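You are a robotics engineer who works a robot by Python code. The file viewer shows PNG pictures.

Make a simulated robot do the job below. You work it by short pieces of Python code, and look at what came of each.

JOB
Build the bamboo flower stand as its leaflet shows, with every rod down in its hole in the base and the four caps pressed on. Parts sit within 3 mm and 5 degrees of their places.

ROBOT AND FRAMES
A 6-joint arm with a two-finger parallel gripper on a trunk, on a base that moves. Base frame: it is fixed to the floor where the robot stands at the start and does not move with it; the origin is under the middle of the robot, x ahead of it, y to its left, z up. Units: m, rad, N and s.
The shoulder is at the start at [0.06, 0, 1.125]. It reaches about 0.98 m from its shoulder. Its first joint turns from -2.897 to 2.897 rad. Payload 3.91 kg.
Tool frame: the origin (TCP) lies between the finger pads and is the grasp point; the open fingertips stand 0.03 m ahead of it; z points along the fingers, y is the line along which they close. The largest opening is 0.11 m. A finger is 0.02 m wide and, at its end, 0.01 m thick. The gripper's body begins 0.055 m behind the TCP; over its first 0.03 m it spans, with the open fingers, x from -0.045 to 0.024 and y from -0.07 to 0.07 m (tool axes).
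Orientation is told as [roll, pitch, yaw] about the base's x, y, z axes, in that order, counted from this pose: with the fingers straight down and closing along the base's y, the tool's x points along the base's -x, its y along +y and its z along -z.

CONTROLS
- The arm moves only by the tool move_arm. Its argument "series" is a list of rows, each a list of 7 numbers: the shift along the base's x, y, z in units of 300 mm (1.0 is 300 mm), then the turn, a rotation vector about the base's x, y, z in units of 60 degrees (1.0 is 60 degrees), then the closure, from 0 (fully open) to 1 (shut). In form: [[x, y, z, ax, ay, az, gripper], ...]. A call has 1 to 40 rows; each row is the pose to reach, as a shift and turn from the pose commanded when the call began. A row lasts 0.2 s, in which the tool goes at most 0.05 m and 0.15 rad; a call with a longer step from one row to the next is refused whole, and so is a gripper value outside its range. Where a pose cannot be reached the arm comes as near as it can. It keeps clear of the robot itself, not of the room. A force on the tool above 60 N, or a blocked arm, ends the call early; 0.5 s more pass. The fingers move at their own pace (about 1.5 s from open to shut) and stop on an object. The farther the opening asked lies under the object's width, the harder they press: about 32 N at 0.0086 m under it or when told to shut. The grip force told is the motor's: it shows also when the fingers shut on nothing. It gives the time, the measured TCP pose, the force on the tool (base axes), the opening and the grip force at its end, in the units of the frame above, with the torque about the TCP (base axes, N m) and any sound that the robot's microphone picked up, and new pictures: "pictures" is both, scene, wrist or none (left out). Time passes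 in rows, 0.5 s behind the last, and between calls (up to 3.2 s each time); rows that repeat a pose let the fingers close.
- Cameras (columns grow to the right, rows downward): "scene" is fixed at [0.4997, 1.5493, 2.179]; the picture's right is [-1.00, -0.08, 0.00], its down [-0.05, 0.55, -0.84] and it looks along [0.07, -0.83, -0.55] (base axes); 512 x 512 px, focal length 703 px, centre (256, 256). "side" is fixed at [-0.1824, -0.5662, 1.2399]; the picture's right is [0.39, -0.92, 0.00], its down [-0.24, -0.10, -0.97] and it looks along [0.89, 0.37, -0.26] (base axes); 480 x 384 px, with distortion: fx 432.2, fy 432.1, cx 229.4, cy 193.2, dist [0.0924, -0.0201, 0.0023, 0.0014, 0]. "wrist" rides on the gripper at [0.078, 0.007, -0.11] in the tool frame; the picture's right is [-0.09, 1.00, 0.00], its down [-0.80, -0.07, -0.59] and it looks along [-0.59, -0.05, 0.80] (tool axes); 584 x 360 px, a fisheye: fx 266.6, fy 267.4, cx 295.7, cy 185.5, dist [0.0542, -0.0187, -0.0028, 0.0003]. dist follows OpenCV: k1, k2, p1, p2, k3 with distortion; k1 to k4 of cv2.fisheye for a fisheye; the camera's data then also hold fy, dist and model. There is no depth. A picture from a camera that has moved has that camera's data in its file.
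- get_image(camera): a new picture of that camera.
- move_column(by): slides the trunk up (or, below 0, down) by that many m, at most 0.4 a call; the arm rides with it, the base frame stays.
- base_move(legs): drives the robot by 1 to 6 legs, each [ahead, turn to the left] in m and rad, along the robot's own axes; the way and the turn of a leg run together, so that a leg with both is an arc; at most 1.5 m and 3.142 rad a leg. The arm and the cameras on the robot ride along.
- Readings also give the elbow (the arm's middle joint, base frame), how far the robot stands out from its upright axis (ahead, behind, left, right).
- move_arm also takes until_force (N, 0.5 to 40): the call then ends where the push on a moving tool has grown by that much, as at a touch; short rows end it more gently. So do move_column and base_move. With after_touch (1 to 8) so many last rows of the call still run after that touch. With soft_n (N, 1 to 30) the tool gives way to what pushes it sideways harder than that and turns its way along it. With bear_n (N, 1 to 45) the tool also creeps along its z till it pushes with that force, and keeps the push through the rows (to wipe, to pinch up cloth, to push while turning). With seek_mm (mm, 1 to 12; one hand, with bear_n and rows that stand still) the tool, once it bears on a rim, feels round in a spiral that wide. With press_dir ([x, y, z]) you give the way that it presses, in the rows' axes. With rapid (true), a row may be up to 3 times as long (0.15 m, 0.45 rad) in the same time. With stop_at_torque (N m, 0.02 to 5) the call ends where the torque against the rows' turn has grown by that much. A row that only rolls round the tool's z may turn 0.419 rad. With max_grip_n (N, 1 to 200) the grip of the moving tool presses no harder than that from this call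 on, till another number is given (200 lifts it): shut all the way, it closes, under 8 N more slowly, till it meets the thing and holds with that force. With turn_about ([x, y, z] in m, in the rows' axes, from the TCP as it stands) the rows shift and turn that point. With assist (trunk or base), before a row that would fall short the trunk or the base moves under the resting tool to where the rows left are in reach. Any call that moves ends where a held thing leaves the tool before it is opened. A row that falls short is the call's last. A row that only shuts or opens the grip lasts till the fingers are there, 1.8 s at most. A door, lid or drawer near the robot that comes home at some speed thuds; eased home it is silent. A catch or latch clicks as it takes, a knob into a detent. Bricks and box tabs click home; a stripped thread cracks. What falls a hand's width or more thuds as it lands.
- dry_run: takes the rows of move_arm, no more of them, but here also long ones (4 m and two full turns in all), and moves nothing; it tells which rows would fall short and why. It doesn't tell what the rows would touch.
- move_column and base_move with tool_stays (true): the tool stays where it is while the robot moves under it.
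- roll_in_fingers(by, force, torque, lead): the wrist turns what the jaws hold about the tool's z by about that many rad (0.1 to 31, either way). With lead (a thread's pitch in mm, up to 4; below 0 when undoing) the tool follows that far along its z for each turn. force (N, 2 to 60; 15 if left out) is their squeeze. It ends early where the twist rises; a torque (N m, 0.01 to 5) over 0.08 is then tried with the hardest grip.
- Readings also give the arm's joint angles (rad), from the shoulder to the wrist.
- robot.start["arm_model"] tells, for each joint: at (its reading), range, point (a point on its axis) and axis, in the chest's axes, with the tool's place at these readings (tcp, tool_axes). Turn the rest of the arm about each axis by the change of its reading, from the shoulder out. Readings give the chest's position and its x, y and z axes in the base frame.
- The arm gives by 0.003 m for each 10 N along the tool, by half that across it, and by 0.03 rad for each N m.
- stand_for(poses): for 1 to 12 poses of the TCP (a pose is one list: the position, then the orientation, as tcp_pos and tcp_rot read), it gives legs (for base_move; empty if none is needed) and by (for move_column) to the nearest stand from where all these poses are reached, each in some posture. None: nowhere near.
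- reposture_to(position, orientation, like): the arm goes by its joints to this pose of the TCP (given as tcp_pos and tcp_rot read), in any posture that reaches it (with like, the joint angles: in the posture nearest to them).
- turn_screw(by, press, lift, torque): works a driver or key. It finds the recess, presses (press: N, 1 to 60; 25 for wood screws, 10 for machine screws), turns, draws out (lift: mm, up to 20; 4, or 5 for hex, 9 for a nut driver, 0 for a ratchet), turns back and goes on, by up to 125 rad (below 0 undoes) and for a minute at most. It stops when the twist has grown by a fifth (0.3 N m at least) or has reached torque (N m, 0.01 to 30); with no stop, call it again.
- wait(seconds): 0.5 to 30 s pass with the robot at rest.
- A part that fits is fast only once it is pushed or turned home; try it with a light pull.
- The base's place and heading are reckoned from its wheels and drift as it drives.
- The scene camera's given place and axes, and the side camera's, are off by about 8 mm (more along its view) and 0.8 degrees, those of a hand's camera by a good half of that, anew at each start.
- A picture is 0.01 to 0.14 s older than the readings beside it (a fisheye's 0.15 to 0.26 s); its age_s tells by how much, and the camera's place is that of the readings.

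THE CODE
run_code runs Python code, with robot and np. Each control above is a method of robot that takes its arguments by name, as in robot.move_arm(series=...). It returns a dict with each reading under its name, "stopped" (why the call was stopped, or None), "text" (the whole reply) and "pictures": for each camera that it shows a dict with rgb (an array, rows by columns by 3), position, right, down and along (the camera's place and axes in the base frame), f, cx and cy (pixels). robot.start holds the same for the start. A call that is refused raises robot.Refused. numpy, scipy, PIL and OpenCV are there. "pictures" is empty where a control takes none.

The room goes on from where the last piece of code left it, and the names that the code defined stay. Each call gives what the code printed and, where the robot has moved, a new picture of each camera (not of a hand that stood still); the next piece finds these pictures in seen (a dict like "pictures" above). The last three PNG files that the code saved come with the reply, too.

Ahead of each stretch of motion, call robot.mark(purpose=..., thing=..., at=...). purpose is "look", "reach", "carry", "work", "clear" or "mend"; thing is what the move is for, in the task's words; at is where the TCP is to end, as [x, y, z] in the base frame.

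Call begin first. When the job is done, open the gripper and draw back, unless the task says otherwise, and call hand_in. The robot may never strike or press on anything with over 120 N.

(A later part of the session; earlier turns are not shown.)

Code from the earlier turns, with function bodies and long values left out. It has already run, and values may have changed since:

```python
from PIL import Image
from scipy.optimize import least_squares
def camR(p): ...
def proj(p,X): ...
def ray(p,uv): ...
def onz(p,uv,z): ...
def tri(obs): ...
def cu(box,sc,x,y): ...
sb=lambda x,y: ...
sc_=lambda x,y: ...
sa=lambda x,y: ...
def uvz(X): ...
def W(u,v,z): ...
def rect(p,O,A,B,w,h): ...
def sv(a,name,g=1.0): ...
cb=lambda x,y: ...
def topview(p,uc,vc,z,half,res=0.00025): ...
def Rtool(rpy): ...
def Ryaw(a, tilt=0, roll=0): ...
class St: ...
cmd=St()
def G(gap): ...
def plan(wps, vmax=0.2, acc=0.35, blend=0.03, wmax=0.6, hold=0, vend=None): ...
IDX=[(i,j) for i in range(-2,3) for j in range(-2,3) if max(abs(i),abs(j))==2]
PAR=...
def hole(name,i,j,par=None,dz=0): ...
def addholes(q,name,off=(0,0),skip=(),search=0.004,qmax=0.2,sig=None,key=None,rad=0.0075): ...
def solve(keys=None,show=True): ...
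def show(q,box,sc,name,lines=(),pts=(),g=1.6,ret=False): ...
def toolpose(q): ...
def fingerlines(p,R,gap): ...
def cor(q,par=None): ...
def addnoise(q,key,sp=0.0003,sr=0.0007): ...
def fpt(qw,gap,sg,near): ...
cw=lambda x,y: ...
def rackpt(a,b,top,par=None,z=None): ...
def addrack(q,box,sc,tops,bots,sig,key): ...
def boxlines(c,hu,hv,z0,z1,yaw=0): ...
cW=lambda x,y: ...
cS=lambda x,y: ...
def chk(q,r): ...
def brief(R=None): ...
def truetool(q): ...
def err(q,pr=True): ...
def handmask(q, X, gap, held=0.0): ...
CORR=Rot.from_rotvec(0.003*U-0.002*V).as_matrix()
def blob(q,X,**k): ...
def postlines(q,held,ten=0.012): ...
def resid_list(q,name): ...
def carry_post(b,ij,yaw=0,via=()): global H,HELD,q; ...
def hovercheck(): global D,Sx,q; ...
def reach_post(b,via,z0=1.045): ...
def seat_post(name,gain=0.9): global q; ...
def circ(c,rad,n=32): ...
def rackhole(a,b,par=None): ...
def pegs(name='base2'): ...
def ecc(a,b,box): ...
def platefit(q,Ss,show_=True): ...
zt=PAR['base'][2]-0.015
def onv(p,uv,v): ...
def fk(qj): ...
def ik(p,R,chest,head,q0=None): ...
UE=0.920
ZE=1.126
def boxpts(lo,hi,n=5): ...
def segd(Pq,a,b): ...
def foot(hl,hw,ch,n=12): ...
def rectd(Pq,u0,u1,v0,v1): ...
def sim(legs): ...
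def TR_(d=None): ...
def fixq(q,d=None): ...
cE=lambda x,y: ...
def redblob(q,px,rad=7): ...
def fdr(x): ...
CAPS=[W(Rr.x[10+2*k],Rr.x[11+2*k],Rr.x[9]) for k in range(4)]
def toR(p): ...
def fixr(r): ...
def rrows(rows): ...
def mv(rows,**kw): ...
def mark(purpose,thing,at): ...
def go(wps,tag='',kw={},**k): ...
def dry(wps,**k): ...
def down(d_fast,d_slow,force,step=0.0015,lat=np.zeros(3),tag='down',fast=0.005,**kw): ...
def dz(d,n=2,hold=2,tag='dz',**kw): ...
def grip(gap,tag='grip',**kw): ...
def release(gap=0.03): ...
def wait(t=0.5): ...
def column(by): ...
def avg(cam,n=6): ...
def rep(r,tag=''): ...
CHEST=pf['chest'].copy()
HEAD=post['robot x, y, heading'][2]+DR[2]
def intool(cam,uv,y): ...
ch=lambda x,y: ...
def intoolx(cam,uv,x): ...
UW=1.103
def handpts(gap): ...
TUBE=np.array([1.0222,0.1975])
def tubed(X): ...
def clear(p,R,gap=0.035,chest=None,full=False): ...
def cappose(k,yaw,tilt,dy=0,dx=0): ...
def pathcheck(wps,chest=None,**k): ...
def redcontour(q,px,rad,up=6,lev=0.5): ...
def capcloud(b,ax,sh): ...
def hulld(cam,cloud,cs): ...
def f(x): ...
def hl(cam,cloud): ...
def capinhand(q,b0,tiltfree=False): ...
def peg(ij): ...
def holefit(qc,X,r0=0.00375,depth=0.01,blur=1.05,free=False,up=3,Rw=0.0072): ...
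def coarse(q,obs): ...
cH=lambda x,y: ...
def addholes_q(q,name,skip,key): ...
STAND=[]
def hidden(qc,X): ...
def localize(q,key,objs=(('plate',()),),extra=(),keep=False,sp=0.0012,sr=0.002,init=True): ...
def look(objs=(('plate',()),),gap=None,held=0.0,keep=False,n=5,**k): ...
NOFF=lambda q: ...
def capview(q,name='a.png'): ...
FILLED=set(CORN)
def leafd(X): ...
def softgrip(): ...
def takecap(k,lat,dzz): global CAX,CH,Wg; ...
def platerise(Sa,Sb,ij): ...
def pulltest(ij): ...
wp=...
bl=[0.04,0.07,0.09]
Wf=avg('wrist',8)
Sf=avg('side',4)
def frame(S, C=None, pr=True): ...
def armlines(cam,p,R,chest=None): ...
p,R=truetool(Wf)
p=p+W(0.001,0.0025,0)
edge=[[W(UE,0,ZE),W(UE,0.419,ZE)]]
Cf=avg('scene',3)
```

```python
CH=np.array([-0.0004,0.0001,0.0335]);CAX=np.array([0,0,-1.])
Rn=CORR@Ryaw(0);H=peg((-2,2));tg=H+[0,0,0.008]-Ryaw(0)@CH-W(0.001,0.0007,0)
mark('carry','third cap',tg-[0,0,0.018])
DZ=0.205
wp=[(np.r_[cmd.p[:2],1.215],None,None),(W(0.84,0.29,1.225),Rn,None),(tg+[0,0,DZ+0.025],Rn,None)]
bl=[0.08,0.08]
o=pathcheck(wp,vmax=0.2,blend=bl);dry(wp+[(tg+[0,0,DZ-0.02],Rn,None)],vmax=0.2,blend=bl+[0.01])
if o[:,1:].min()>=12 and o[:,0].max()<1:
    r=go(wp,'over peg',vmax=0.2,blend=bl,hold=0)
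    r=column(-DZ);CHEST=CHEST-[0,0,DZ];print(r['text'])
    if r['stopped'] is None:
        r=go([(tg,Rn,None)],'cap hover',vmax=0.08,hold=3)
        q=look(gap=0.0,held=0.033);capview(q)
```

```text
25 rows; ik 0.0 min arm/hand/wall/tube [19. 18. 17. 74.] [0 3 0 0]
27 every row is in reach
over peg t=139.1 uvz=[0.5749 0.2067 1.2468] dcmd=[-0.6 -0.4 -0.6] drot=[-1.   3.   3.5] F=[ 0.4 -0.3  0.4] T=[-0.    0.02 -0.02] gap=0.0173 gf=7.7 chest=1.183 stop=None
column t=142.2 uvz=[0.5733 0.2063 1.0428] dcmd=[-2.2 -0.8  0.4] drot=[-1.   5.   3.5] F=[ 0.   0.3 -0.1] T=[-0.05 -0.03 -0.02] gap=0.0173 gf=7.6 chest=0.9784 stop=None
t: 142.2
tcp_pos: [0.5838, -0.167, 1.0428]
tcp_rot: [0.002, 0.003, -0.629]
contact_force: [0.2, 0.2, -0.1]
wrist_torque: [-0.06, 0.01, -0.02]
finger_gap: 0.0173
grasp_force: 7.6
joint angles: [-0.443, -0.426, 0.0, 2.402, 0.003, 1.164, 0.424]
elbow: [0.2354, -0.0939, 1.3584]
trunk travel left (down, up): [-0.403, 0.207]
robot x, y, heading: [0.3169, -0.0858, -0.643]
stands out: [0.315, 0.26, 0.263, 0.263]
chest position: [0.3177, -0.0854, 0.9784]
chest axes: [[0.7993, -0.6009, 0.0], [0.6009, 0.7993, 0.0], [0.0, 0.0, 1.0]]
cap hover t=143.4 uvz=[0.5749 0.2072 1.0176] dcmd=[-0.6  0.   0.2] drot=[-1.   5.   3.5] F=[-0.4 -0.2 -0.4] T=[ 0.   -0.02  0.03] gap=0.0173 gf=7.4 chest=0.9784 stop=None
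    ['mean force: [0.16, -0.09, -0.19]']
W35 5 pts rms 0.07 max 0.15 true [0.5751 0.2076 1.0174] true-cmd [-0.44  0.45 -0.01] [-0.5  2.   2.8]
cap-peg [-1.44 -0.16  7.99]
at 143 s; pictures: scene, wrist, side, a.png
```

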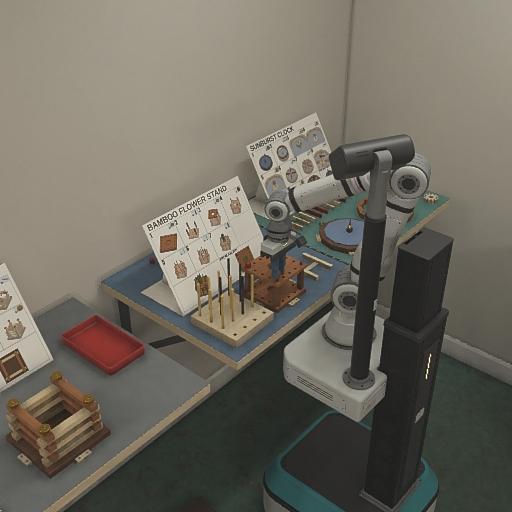

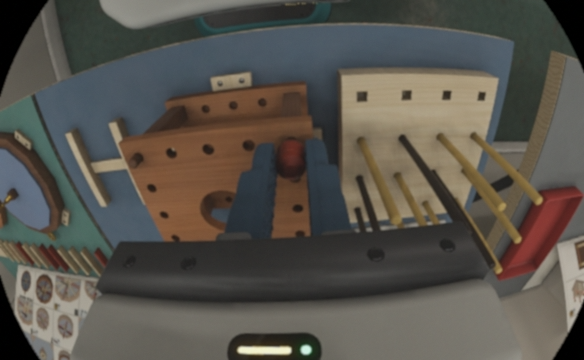

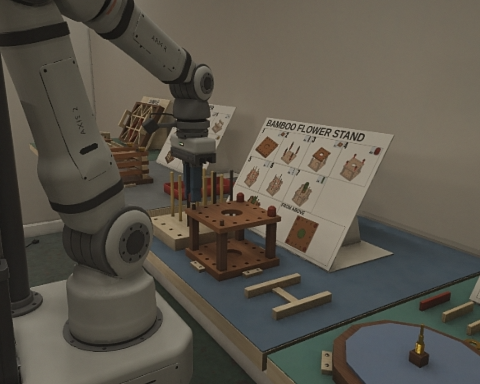

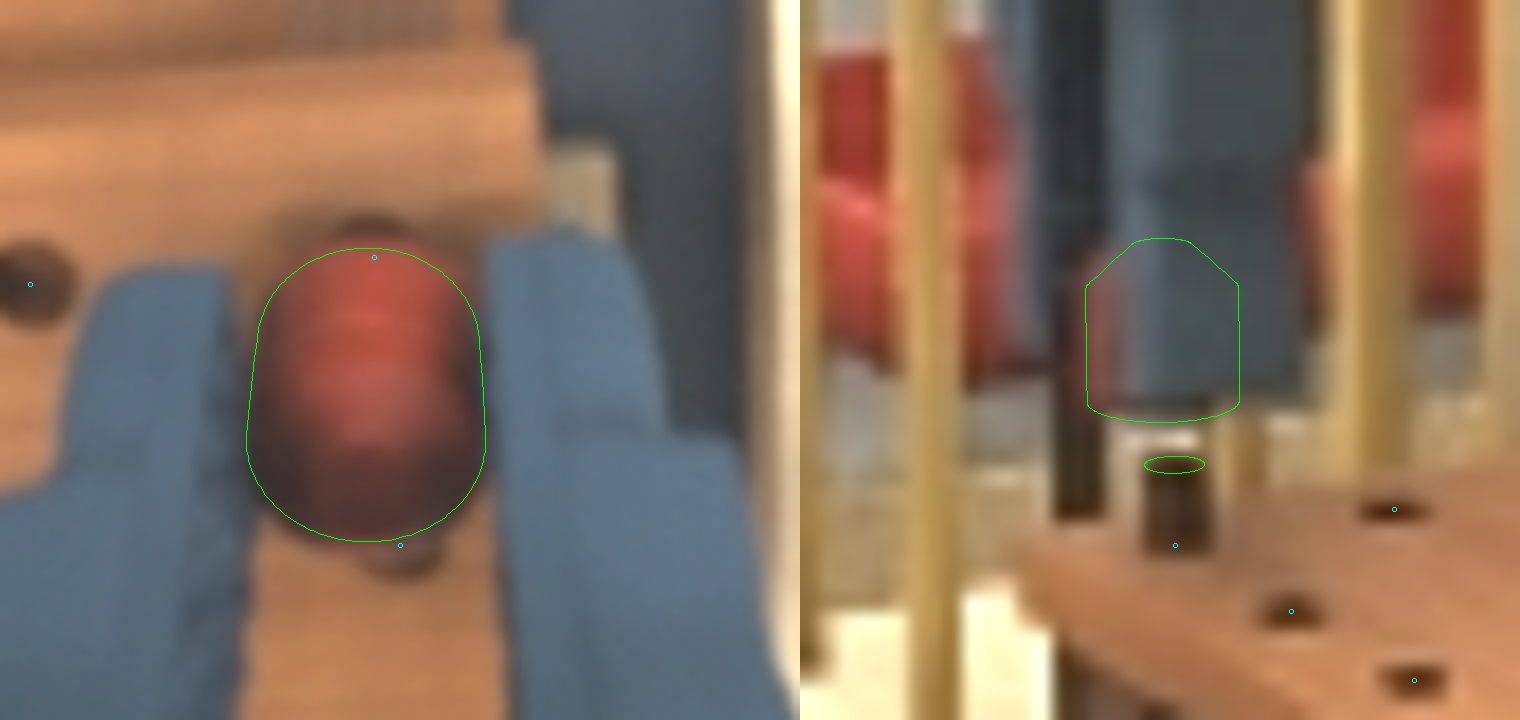

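```python
mark('work','third cap',cmd.p-[0,0,0.018])
r=down(0.0055,0.0165,6,lat=W(0.0014,0.0002,0),step=0.0015,fast=0.0025);snap='snap' in r['text']
q=look(gap=0.0,held=0.033);capview(q)
if snap: pulltest((-2,2))
```

```text
down t=146.8 uvz=[0.5757 0.2067 0.9988] dcmd=[-1.2 -0.7  0. ] drot=[-3.   5.   3.5] F=[-0.4 -0.  -0.4] T=[ 0.01 -0.02  0.01] gap=0.0173 gf=6.7 chest=0.9783 stop=stopped in row 14: the force on the tool changed by as much as was asked; the commanded pose now lies on the row's line, as far along as the tool got
    ['heard: snap']
W36 4 pts rms 0.14 max 0.34 true [0.5765 0.2077 0.999 ] true-cmd [-0.4   0.39  0.17] [1.2 2.2 5.1]
cap-peg [ -0.01   0.04 -10.45]
pull t=147.8 uvz=[0.5751 0.2064 1.0018] dcmd=[-1.8 -0.9  0.2] drot=[-1.   5.   3.5] F=[ 0.5 -0.2 -0.9] T=[-0.01  0.05  0.  ] gap=0.0173 gf=7.1 chest=0.9784 stop=None
    ['mean force: [0.0, -0.98, -0.59]']
plate rise mm [((-2, -1), 2.4), ((-2, 0), 2.8), ((-1, -2), 2.5), ((0, -2), 1.4), ((1, -2), 0.9), ((1, 2), 1.5), ((2, 0), 0.2)] cap in fingers (array([ 0.06, -0.1 ], dtype=float32), 0.994)
down t=149.3 uvz=[0.5747 0.2081 0.998 ] dcmd=[-2.2  0.7  0. ] drot=[-1.   5.   3.5] F=[ 0.9 -0.4  1.3] T=[-0.02 -0.02 -0.01] gap=0.0173 gf=7.5 chest=0.9784 stop=stopped in row 4: the force on the tool changed by as much as was asked; the commanded pose now lies on the row's line, as far along as the tool got
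at 149 s; pictures: scene, wrist, side, a.png, b.png
```

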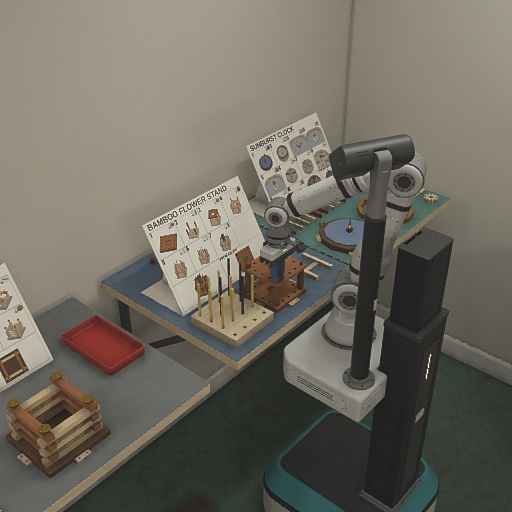

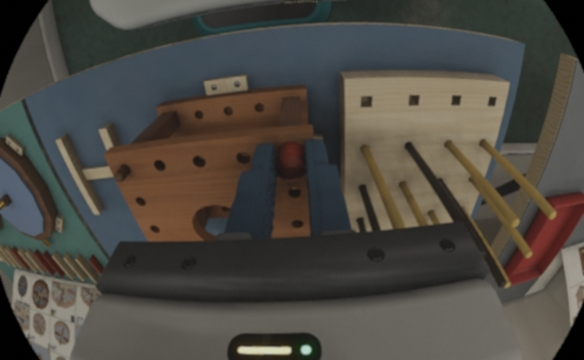

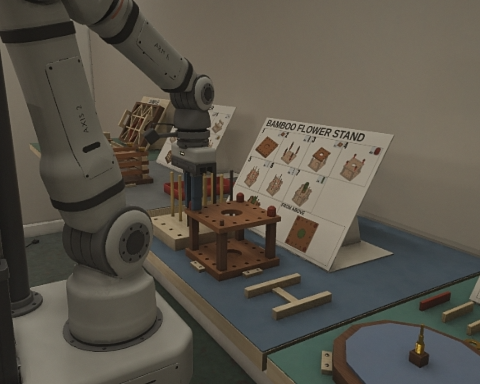

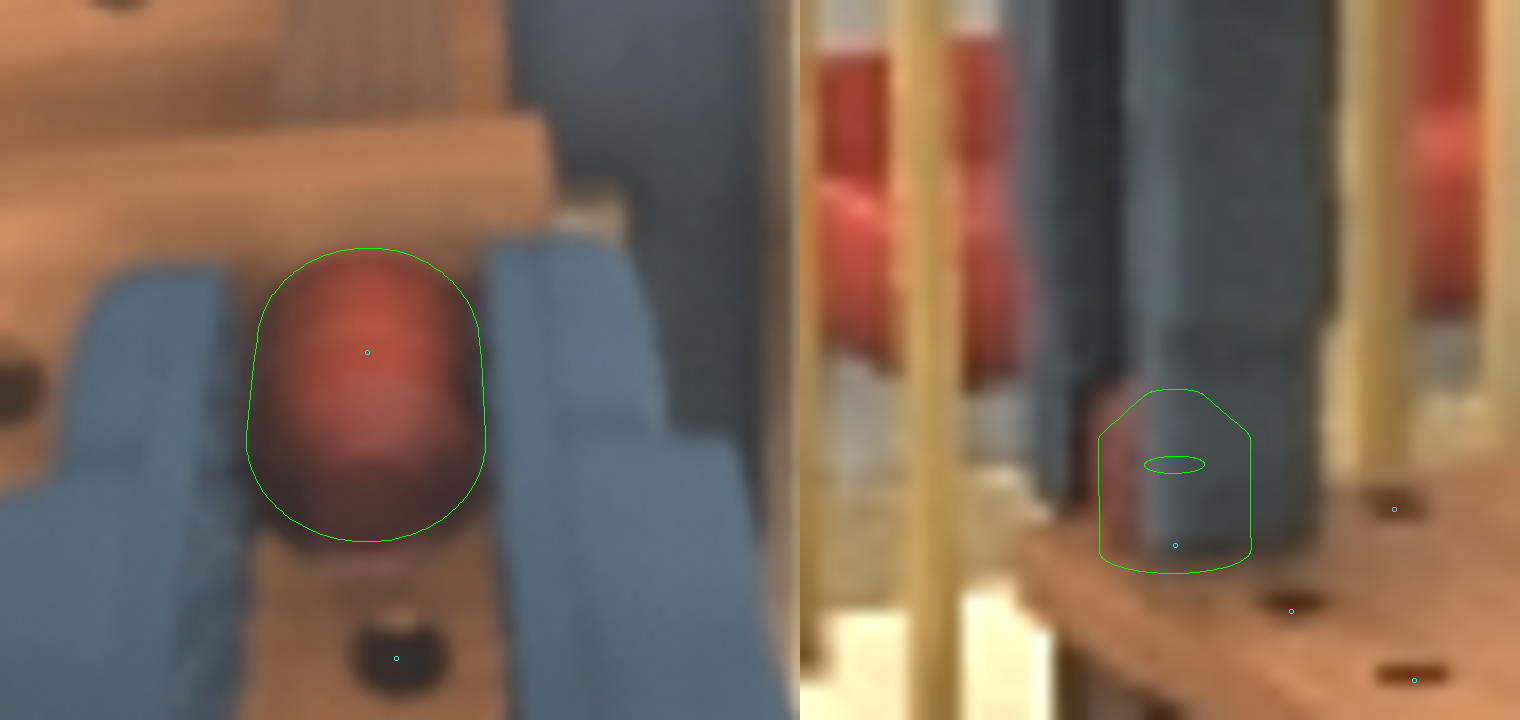

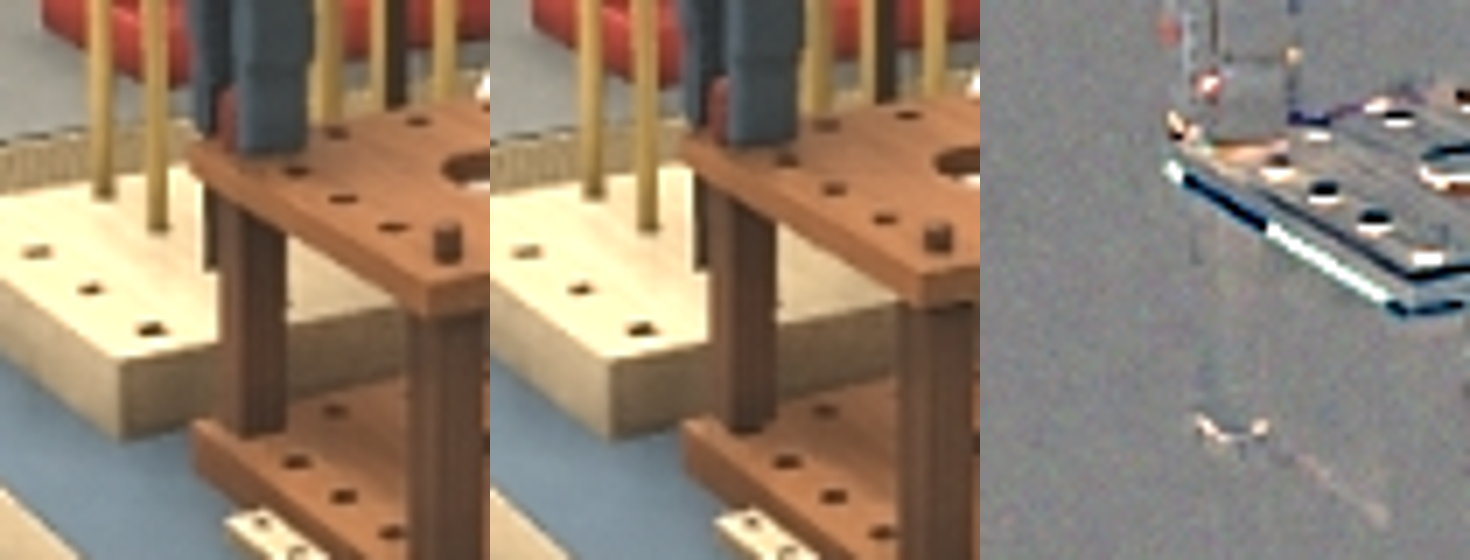

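```python
mark('clear','third cap',cmd.p+[0,0,0.05]);release(0.032);STAND.append((hole('plate',-2,2),0.02,0.009))
CHEST=CHEST+[0,0,DZ]
CAPS[2]=W(1.061,0.2763,zt+0.0086);UW=1.1045
def cappose(k,yaw,tilt,dy=0,dx=0,roll=0):
    R=Ryaw(yaw,tilt,roll);zc=0.0298+0.01*np.sin(np.radians(abs(tilt)))+0.003-0.0086
    return np.r_[CAPS[k][:2],zt+0.0086]-R@np.array([dx,dy,zc]),R
res=[]
for yaw in range(-30,31,5):
    for tilt in (-4,-6,-8,-10,-12):
        for dy in (0,-0.004,-0.008):
          for dx in (0,-0.003):
            p,R=cappose(2,yaw,tilt,dy,dx);c=clear(p,R,0.03+2*abs(dy));res.append((c[1:].min(),yaw,tilt,dy,dx,c))
res.sort(key=lambda x:-x[0])
for dy in (0,-0.004,-0.008):
    print(dy)
    for x in [x for x in res if x[3]==dy][:6]: print('   ',x)
```

```text
release t=150.1 uvz=[0.5747 0.2081 0.9978] dcmd=[-2.2  0.7 -0.2] drot=[-1.   5.   3.5] F=[ 0.5 -0.3  0.4] T=[ 0.   -0.02 -0.01] gap=0.0321 gf=0.1 chest=0.9784 stop=None
    ['mean force: [0.12, -0.05, -0.12]']
0
    (np.float64(6.0), -30, -10, 0, -0.003, array([ 0., 12., 23.,  6.,  6.]))
    (np.float64(6.0), -30, -12, 0, 0, array([ 0., 10., 21.,  7.,  6.]))
    (np.float64(6.0), -30, -12, 0, -0.003, array([ 0.,  8., 19.,  9.,  6.]))
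    (np.float64(6.0), -25, -10, 0, -0.003, array([ 0., 12., 19.,  7.,  6.]))
    (np.float64(6.0), -25, -12, 0, 0, array([ 0.,  9., 17.,  8.,  6.]))
    (np.float64(6.0), -25, -12, 0, -0.003, array([ 0.,  8., 14., 10.,  6.]))
-0.004
    (np.float64(8.0), -25, -12, -0.004, -0.003, array([ 0.,  8., 16.,  9., 10.]))
    (np.float64(8.0), -20, -12, -0.004, 0, array([ 0.,  9., 15.,  8.,  9.]))
    (np.float64(8.0), -20, -12, -0.004, -0.003, array([ 0.,  8., 12., 10.,  9.]))
    (np.float64(8.0), -15, -10, -0.004, -0.003, array([ 0., 11., 13.,  9.,  8.]))
    (np.float64(8.0), -15, -12, -0.004, 0, array([ 0.,  9., 12., 10.,  8.]))
    (np.float64(7.0), -30, -12, -0.004, -0.003, array([ 0.,  9., 21.,  7., 10.]))
-0.008
    (np.float64(10.0), -10, -10, -0.008, -0.003, array([ 0., 11., 12., 11., 10.]))
    (np.float64(9.0), -15, -12, -0.008, 0, array([ 0.,  9., 13.,  9., 12.]))
    (np.float64(9.0), -10, -12, -0.008, 0, array([ 0.,  9., 10., 11., 10.]))
    (np.float64(8.0), -20, -12, -0.008, -0.003, array([ 0.,  8., 13.,  9., 13.]))
    (np.float64(8.0), -15, -10, -0.008, -0.003, array([ 0., 11., 14.,  8., 12.]))
    (np.float64(8.0), -10, -8, -0.008, -0.003, array([ 0., 15., 17.,  8., 10.]))
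at 150 s; pictures: scene, wrist, side
```

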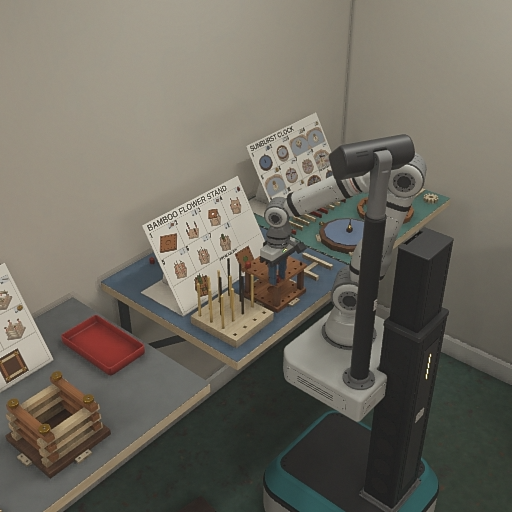

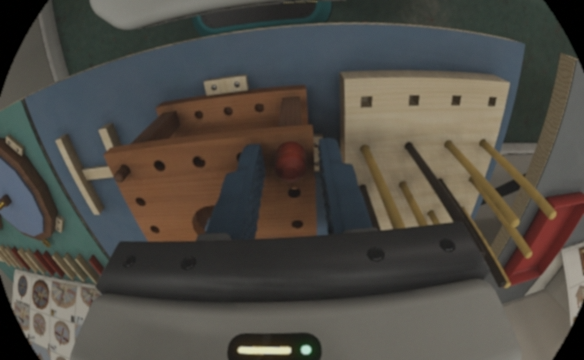

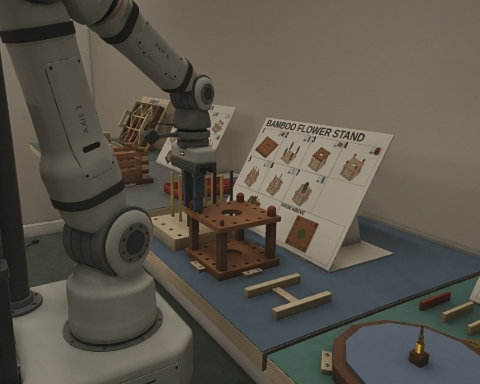

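```python
p3,R3=cappose(2,-13,-10,-0.004,-0.003)
mark('reach','fourth cap',p3)
r=column(DZ);print(r['trunk travel left (down, up)'])
Ry=Ryaw(-8)
wp=[(W(0.83,0.27,1.215),Ry,0.036),(W(1.039,0.305,1.21),Ry,None),(W(1.040,0.30,0.985),Ry,None),(p3+W(-0.002,0.004,0.035),R3,None)]
bl=[0.07,0.09,0.02]
o=pathcheck(wp,vmax=0.17,blend=bl);print(o.T);dry(wp+[(p3,R3,None)],vmax=0.17,blend=bl+[0.01]);print(clear(p3,R3,0.036,full=True),uvz(p3))
```

```text
column t=153.2 uvz=[0.5753 0.2088 1.2018] dcmd=[-1.6  1.4 -1.2] drot=[-1.   5.   3.5] F=[-0.   0.4  0.3] T=[0.02 0.   0.05] gap=0.0321 gf=0.1 chest=1.1819 stop=None
[-0.609, 0.001]
26 rows; ik 0.0 min arm/hand/wall/tube [33. 18. 12. 11.] [25 21 24 25]
[[  0.   0.   0.   0.   0.   0.   0.   0.   0.   0.   0.   0.   0.   0.   0.   0.   0.   0.   0.   0.   0.   0.   0.   0.   0.   0.]
 [399. 385. 364. 343. 324. 307. 292. 279. 268. 260. 254. 252. 253. 253. 246. 230. 205. 177. 150. 124.  98.  74.  56.  44.  36.  33.]
 [306. 289. 263. 236. 209. 182. 155. 128. 101.  77.  60.  57.  59.  72.  86.  96. 103.  86.  54.  25.  19.  18.  29.  24.  21.  19.]
 [476. 456. 425. 393. 361. 329. 297. 265. 233. 200. 168. 135. 103.  71.  44.  26.  18.  17.  16.  16.  16.  15.  14.  13.  12.  12.]
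 [431. 413. 386. 358. 331. 304. 279. 255. 232. 211. 192. 176. 164. 154. 140. 119.  93.  70.  56.  49.  35.  20.  16.  13.  12.  11.]]
27 every row is in reach
(array([ 0., 11., 12., 10.,  8.]), array([-0.28,  1.13,  0.  ,  1.19, -0.13,  0.67,  0.59])) [[1.0546 0.2819 0.8945]]
at 153 s; pictures: scene, wrist, side
```

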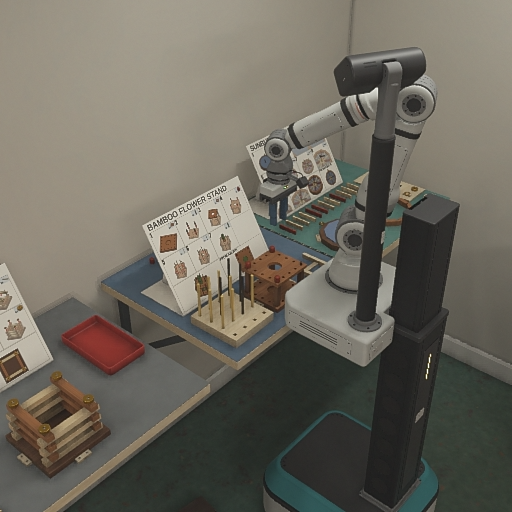

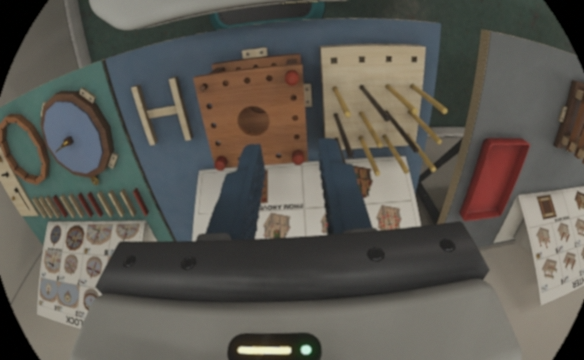

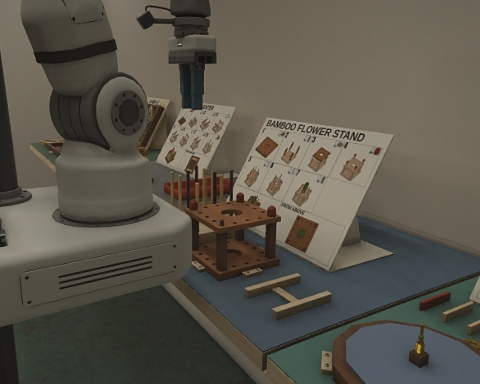

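```python
wp[-1]=(p3+W(-0.003,0.008,0.035),R3,None)
r=go(wp,'above cap3',vmax=0.16,acc=0.25,wmax=0.3,blend=bl,hold=3)
Wf=avg('wrist',8);Cf=avg('scene',4);addnoise(Wf,'Wf',0.0008,0.0015)
CH,CAX,im=capinhand(Wf,np.r_[CAPS[2][:2],zt]);p,R=truetool(Wf);print(uvz(p))
show(cor(Wf),(0,0,484,360),2.8,'a.png',pts=CAPS,lines=[[W(UW,0.0,zt),W(UW,0.46,zt)],circ(W(*TUBE,zt),0.021),circ(W(*TUBE,1.031),0.021)],g=2.0)
show(cor(Cf),(90,130,250,310),6,'b.png',lines=fingerlines(p,R,0.0386),pts=CAPS,g=1.5)
```

```text
above cap3 t=159.8 uvz=[1.0511 0.2911 0.9303] dcmd=[-0.5  1.2  0.8] drot=[2.2 5.2 5.5] F=[-0.9 -0.   0.6] T=[ 0.    0.   -0.03] gap=0.0358 gf=0.1 chest=1.1819 stop=None
    ['mean force: [-0.08, -0.44, -0.19]']
cap [1061.8   275.67    0.4 ] rms 0.37 in tool [ -1.1  -11.68  71.14] axis [ 0.1689 -0.0023  0.9856]
[[1.0515 0.2898 0.9309]]
at 160 s; pictures: scene, wrist, side, a.png, b.png
```

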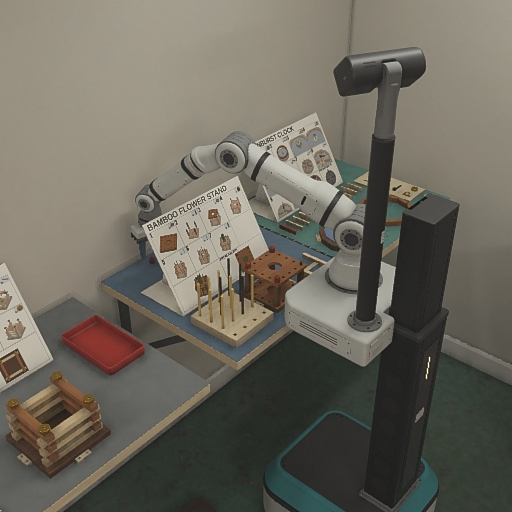

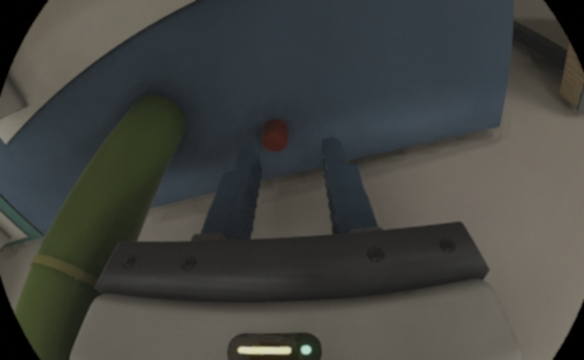

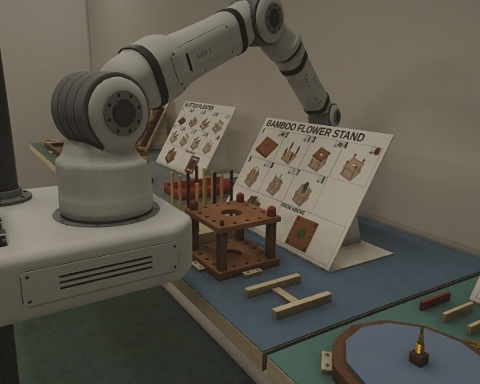

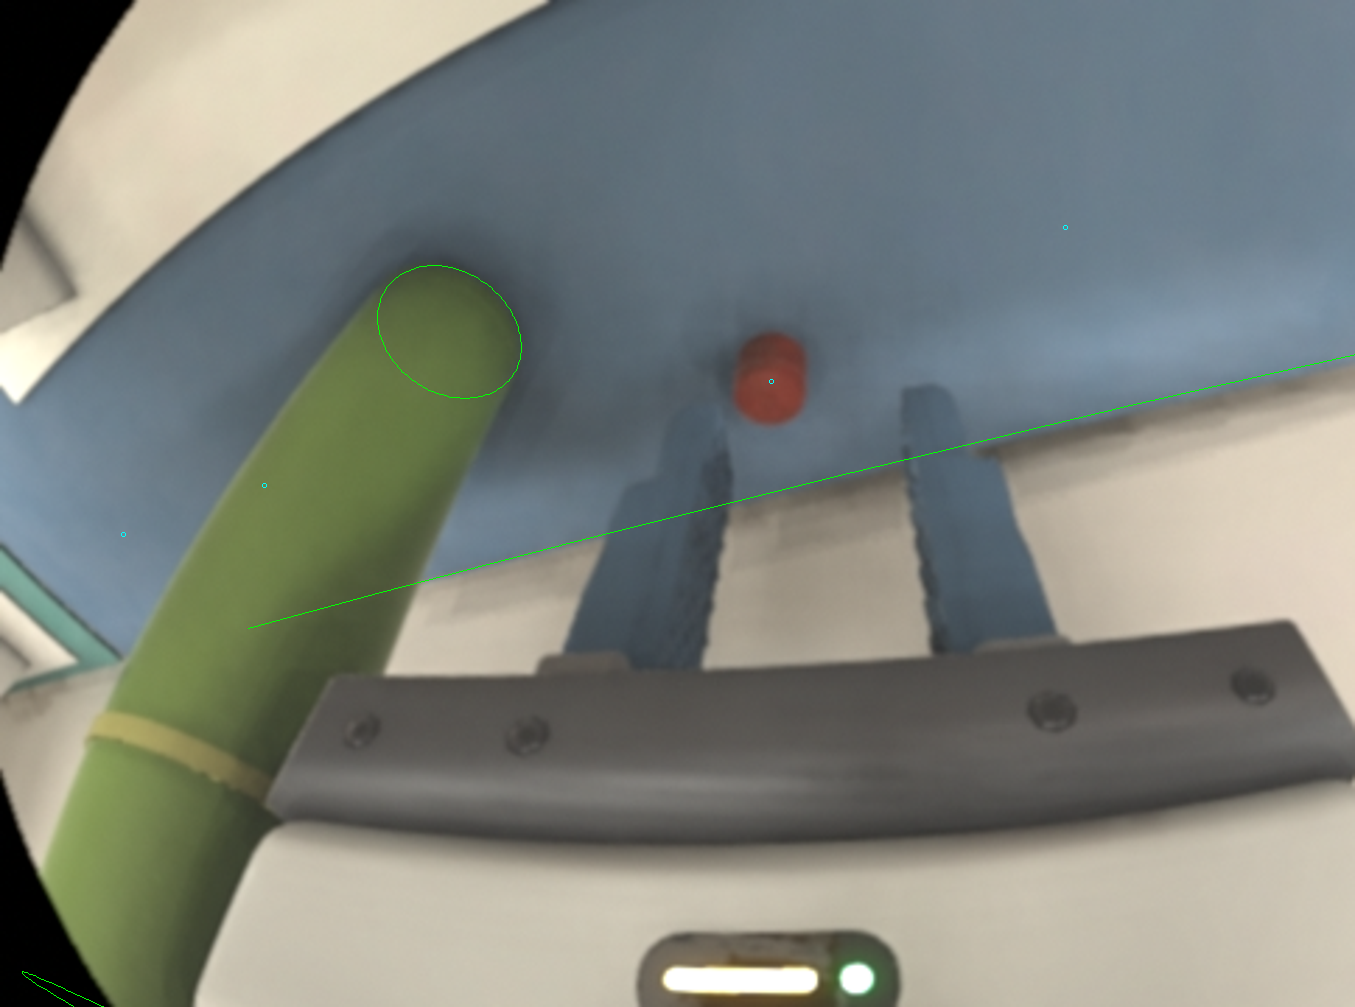

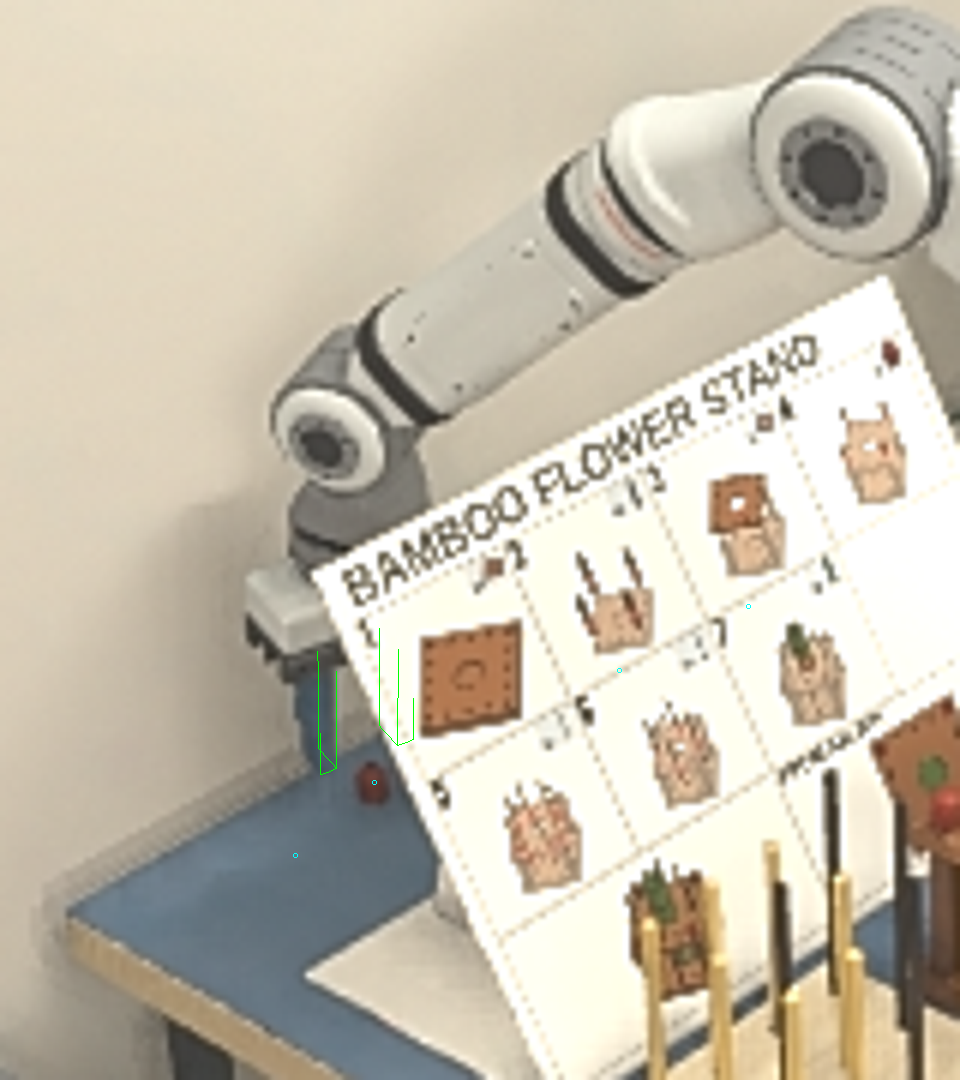

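```python
tg=p3+W(0.0006,-0.0008,0)
r=go([(np.r_[tg[:2],cmd.p[2]-0.012],None,None),(tg+[0,0,0.008],None,None)],'down',vmax=0.04,blend=0.006,hold=0)
r=down(0,0.008,4,step=0.0027)
if r['stopped'] is None:
    r=softgrip()
    Wg=avg('wrist',8);addnoise(Wg,'Wg');p,R=truetool(Wg);CH,CAX,im=capinhand(Wg,np.r_[(p+R@[-0.003,0,0.026])[:2],zt]);Image.fromarray(im).save('a.png');print(uvz(p))
    show(cor(Wg),(0,0,484,360),2.8,'b.png',lines=[[W(UW,0.0,zt),W(UW,0.46,zt)],circ(W(*TUBE,zt),0.021)],g=2.0)
```

```text
down t=161.3 uvz=[1.0543 0.2825 0.903 ] dcmd=[-0.9  1.4  0.5] drot=[2.2 5.2 5.5] F=[-0.6 -0.6  0.7] T=[-0.01  0.01 -0.02] gap=0.0358 gf=0.0 chest=1.1819 stop=None
down t=162.3 uvz=[1.0537 0.2817 0.8936] dcmd=[-1.5  0.6 -0.9] drot=[2.2 5.2 5.5] F=[-0.4 -0.8  0.3] T=[-0.01 -0.01 -0.04] gap=0.0358 gf=0.1 chest=1.1819 stop=None
grip t=164.1 uvz=[1.053  0.2812 0.8957] dcmd=[-2.2  0.1  1.2] drot=[-0.2  3.7  5.2] F=[-0.8  0.6  0.9] T=[ 0.03  0.02 -0.01] gap=0.0172 gf=7.5 chest=1.1819 stop=None
    ['mean force: [0.02, -0.19, -0.04]']
cap [1060.84  279.41    0.01] rms 1.07 in tool [-1.98  0.11 36.13] axis [ 0.1709 -0.0005  0.9853]
[[1.0529 0.2811 0.8962]]
at 164 s; pictures: scene, wrist, side, a.png, b.png
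```

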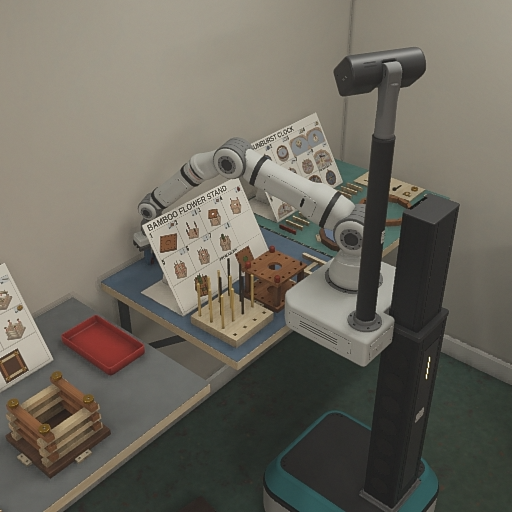

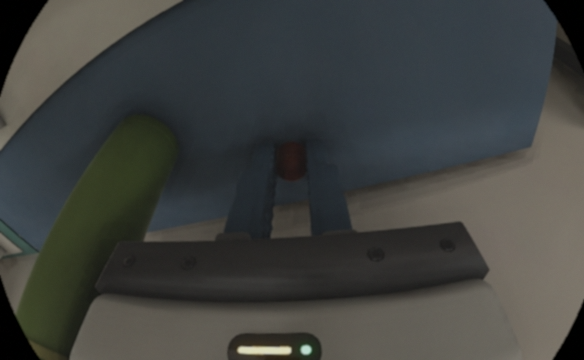

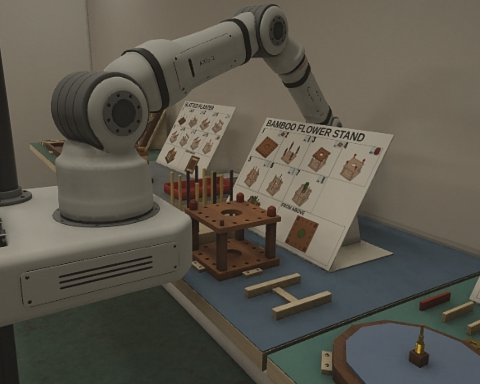

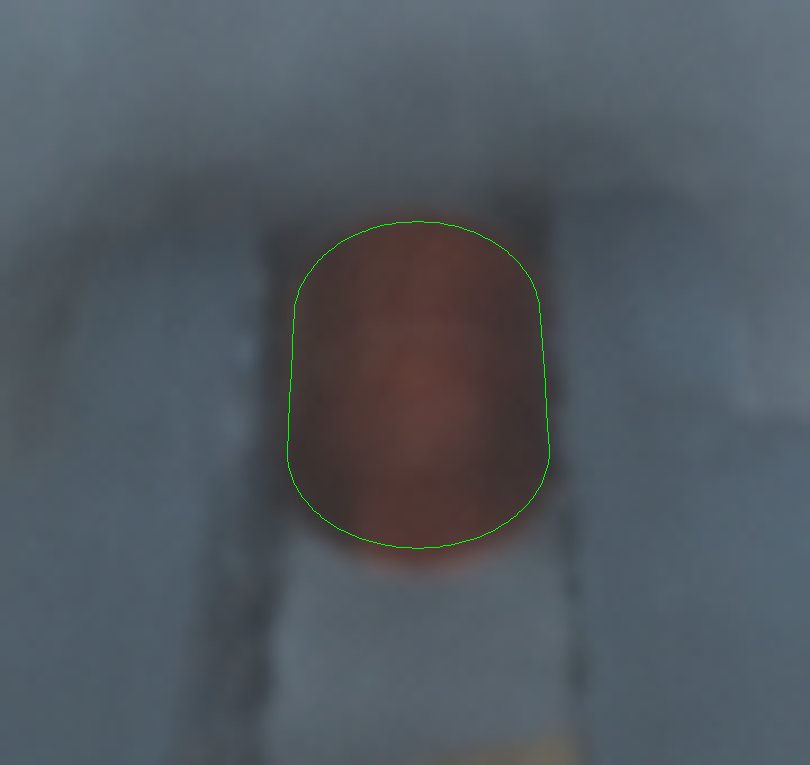

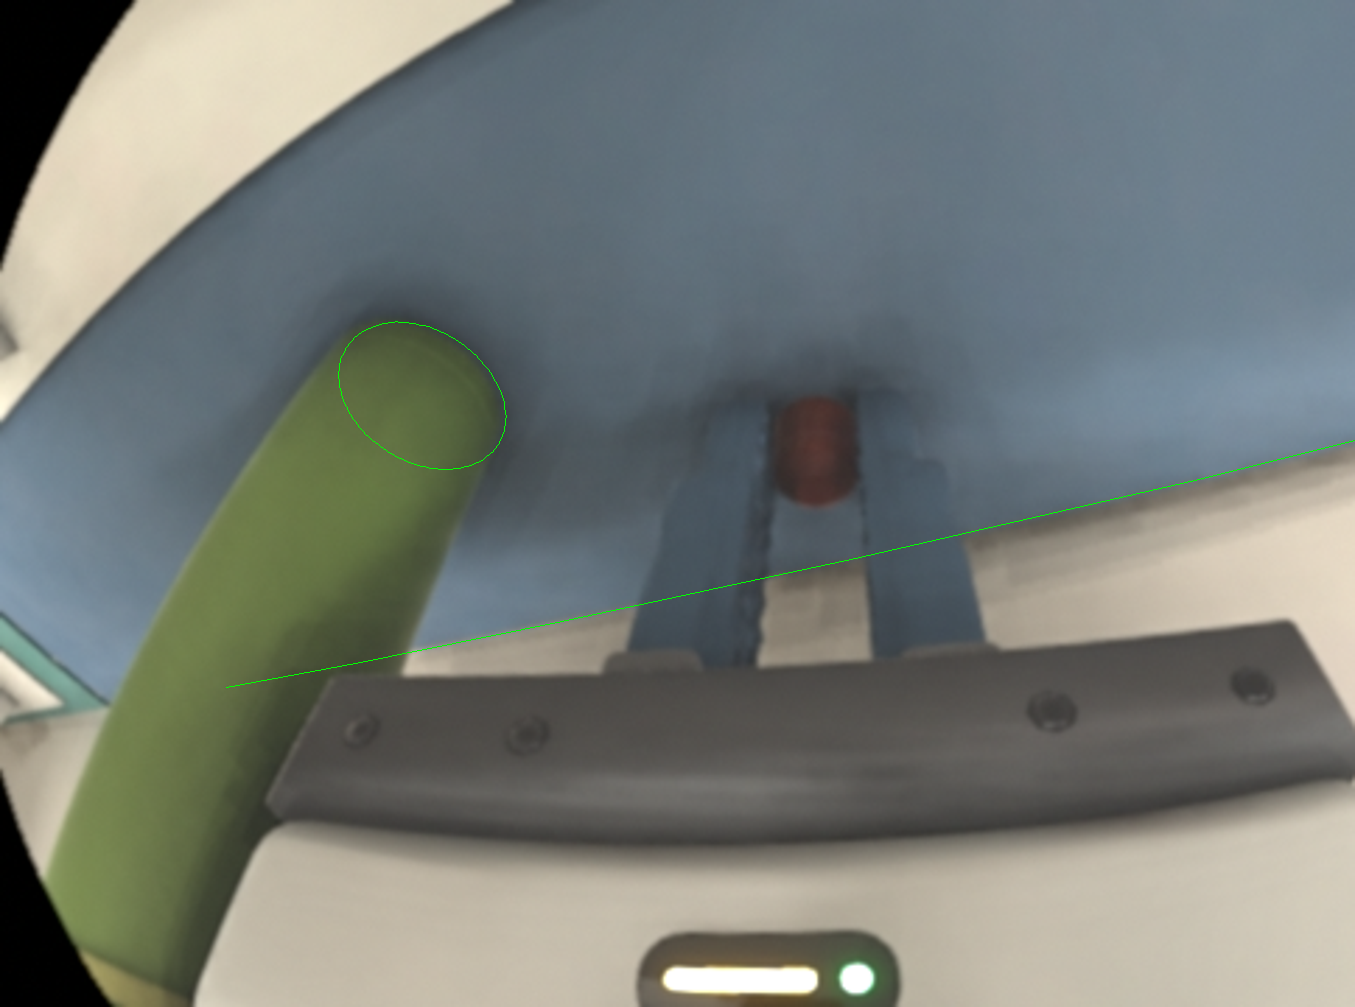

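```python
PAR['nWg']=np.r_[camR(Wg)@np.array([0,0,-0.0013]),0,0,0];p,R=truetool(Wg);CH,CAX,im=capinhand(Wg,np.r_[(p+R@[-0.003,0,0.026])[:2],zt]);CH=CH+[-0.0003,0,0]
Rid=Ryaw(0,-np.degrees(np.arcsin(-CAX[0])));print(CH,CAX,uvz(Rid@CAX))
Rn=CORR@Rid;H=peg((-2,-2));tg=H+[0,0,0.008]-Rid@CH-W(-0.0002,0.0005,0)
DZ=0.245;Ry=Ryaw(-8)
wp=[(p3+W(-0.003,0.008,0.035),None,None),(W(1.040,0.30,0.985),Ry,None),(W(1.039,0.305,1.215),Ry,None),(W(0.83,0.24,1.235),Ry,None),(tg+[0,0,DZ+0.025],Rn,None)]
bl=[0.015,0.02,0.08,0.08]
o=pathcheck(wp,vmax=0.18,acc=0.25,wmax=0.35,blend=bl);dry(wp+[(tg+[0,0,DZ-0.022],Rn,None)],vmax=0.18,acc=0.25,wmax=0.35,blend=bl+[0.01]);print(clear(tg-[0,0,0.02],Rn,chest=CHEST-[0,0,DZ],full=True))
```

```text
cap [1059.78  279.73   -0.05] rms 1.03 in tool [-1.11  0.19 34.66] axis [ 0.1709 -0.0005  0.9853]
[-0.0014  0.0002  0.0347] [-0.1709  0.0005 -0.9853] [[0.     0.0005 1.    ]]
32 rows; ik 0.0 min arm/hand/wall/tube [15. 14. 10.  8.] [0 0 0 0]
35 every row is in reach
(array([  0., 331., 212., 501., 407.]), array([ 0.12, -0.6 ,  0.  ,  2.52,  0.03,  1.06, -0.14]))
at 164 s; pictures: scene, wrist, side
```

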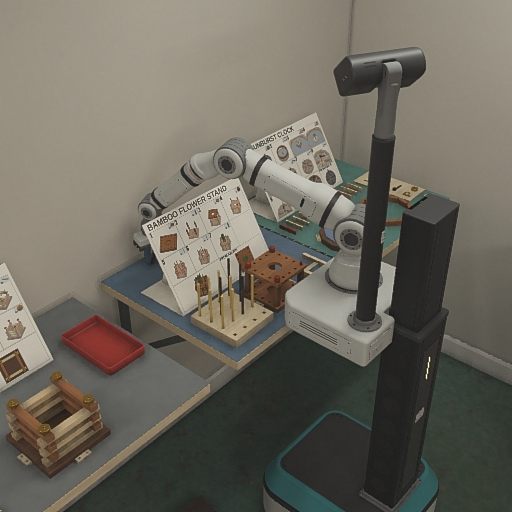

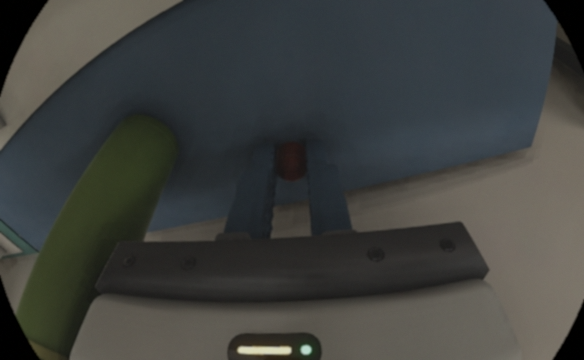

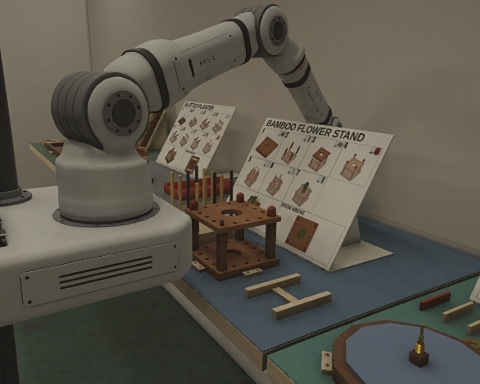

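```python
DZ=0.265;wp[-1]=(tg+[0,0,DZ+0.025],Rn,None);wp[-2]=(W(0.83,0.24,1.245),Ry,None)
mark('carry','fourth cap',tg-[0,0,0.018])
r=go(wp,'over peg',vmax=0.18,acc=0.25,wmax=0.35,blend=bl,hold=0)
if r['stopped'] is None and r['finger_gap']>0.016:
    r=column(-DZ);CHEST=CHEST-[0,0,DZ]
    if r['stopped'] is None:
        r=go([(tg,Rn,None)],'cap hover',vmax=0.08,hold=3);print(r['joint angles'])
        q=look(gap=0.0,held=0.033);capview(q)
```

```text
over peg t=170.7 uvz=[0.5648 0.0922 1.3078] dcmd=[-4.  1. -0.] drot=[-6.   4.8 -0. ] F=[ 0.1  0.3 -0.7] T=[-0.01  0.03  0.01] gap=0.0172 gf=7.6 chest=1.1819 stop=None
column t=171.5 uvz=[0.5668 0.0928 1.2944] dcmd=[ -2.    1.5 251.6] drot=[-6.9  6.8 -0.2] F=[ 0.7 -0.3  0.2] T=[ 0.   -0.02 -0.02] gap=0.0172 gf=7.6 chest=1.1734 stop=None
    ["out of reach, approached as far as the arm can: row 1 (row 1: the arm would meet the robot's body; short by 0.252 m and 0.0 rad)"]
cap hover t=172.7 uvz=[0.5654 0.0928 1.2703] dcmd=[ -3.4   1.5 252.5] drot=[0.9 1.8 2.2] F=[-1.   0.3 -0.1] T=[-0.01  0.02  0.01] gap=0.0172 gf=7.4 chest=1.1735 stop=None
    ['mean force: [0.15, 0.25, 0.03]']
[0.119, -0.637, 0.0, 2.433, 0.028, 1.175, -0.14]
W37 12 pts rms 0.11 max 0.24 true [0.5667 0.0925 1.2698] true-cmd [ -2.05   1.26 251.93] [ 1.9 -2.1 -0.8]
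cap-peg [ -1.71   0.91 259.96]
at 173 s; pictures: scene, wrist, side, a.png
```

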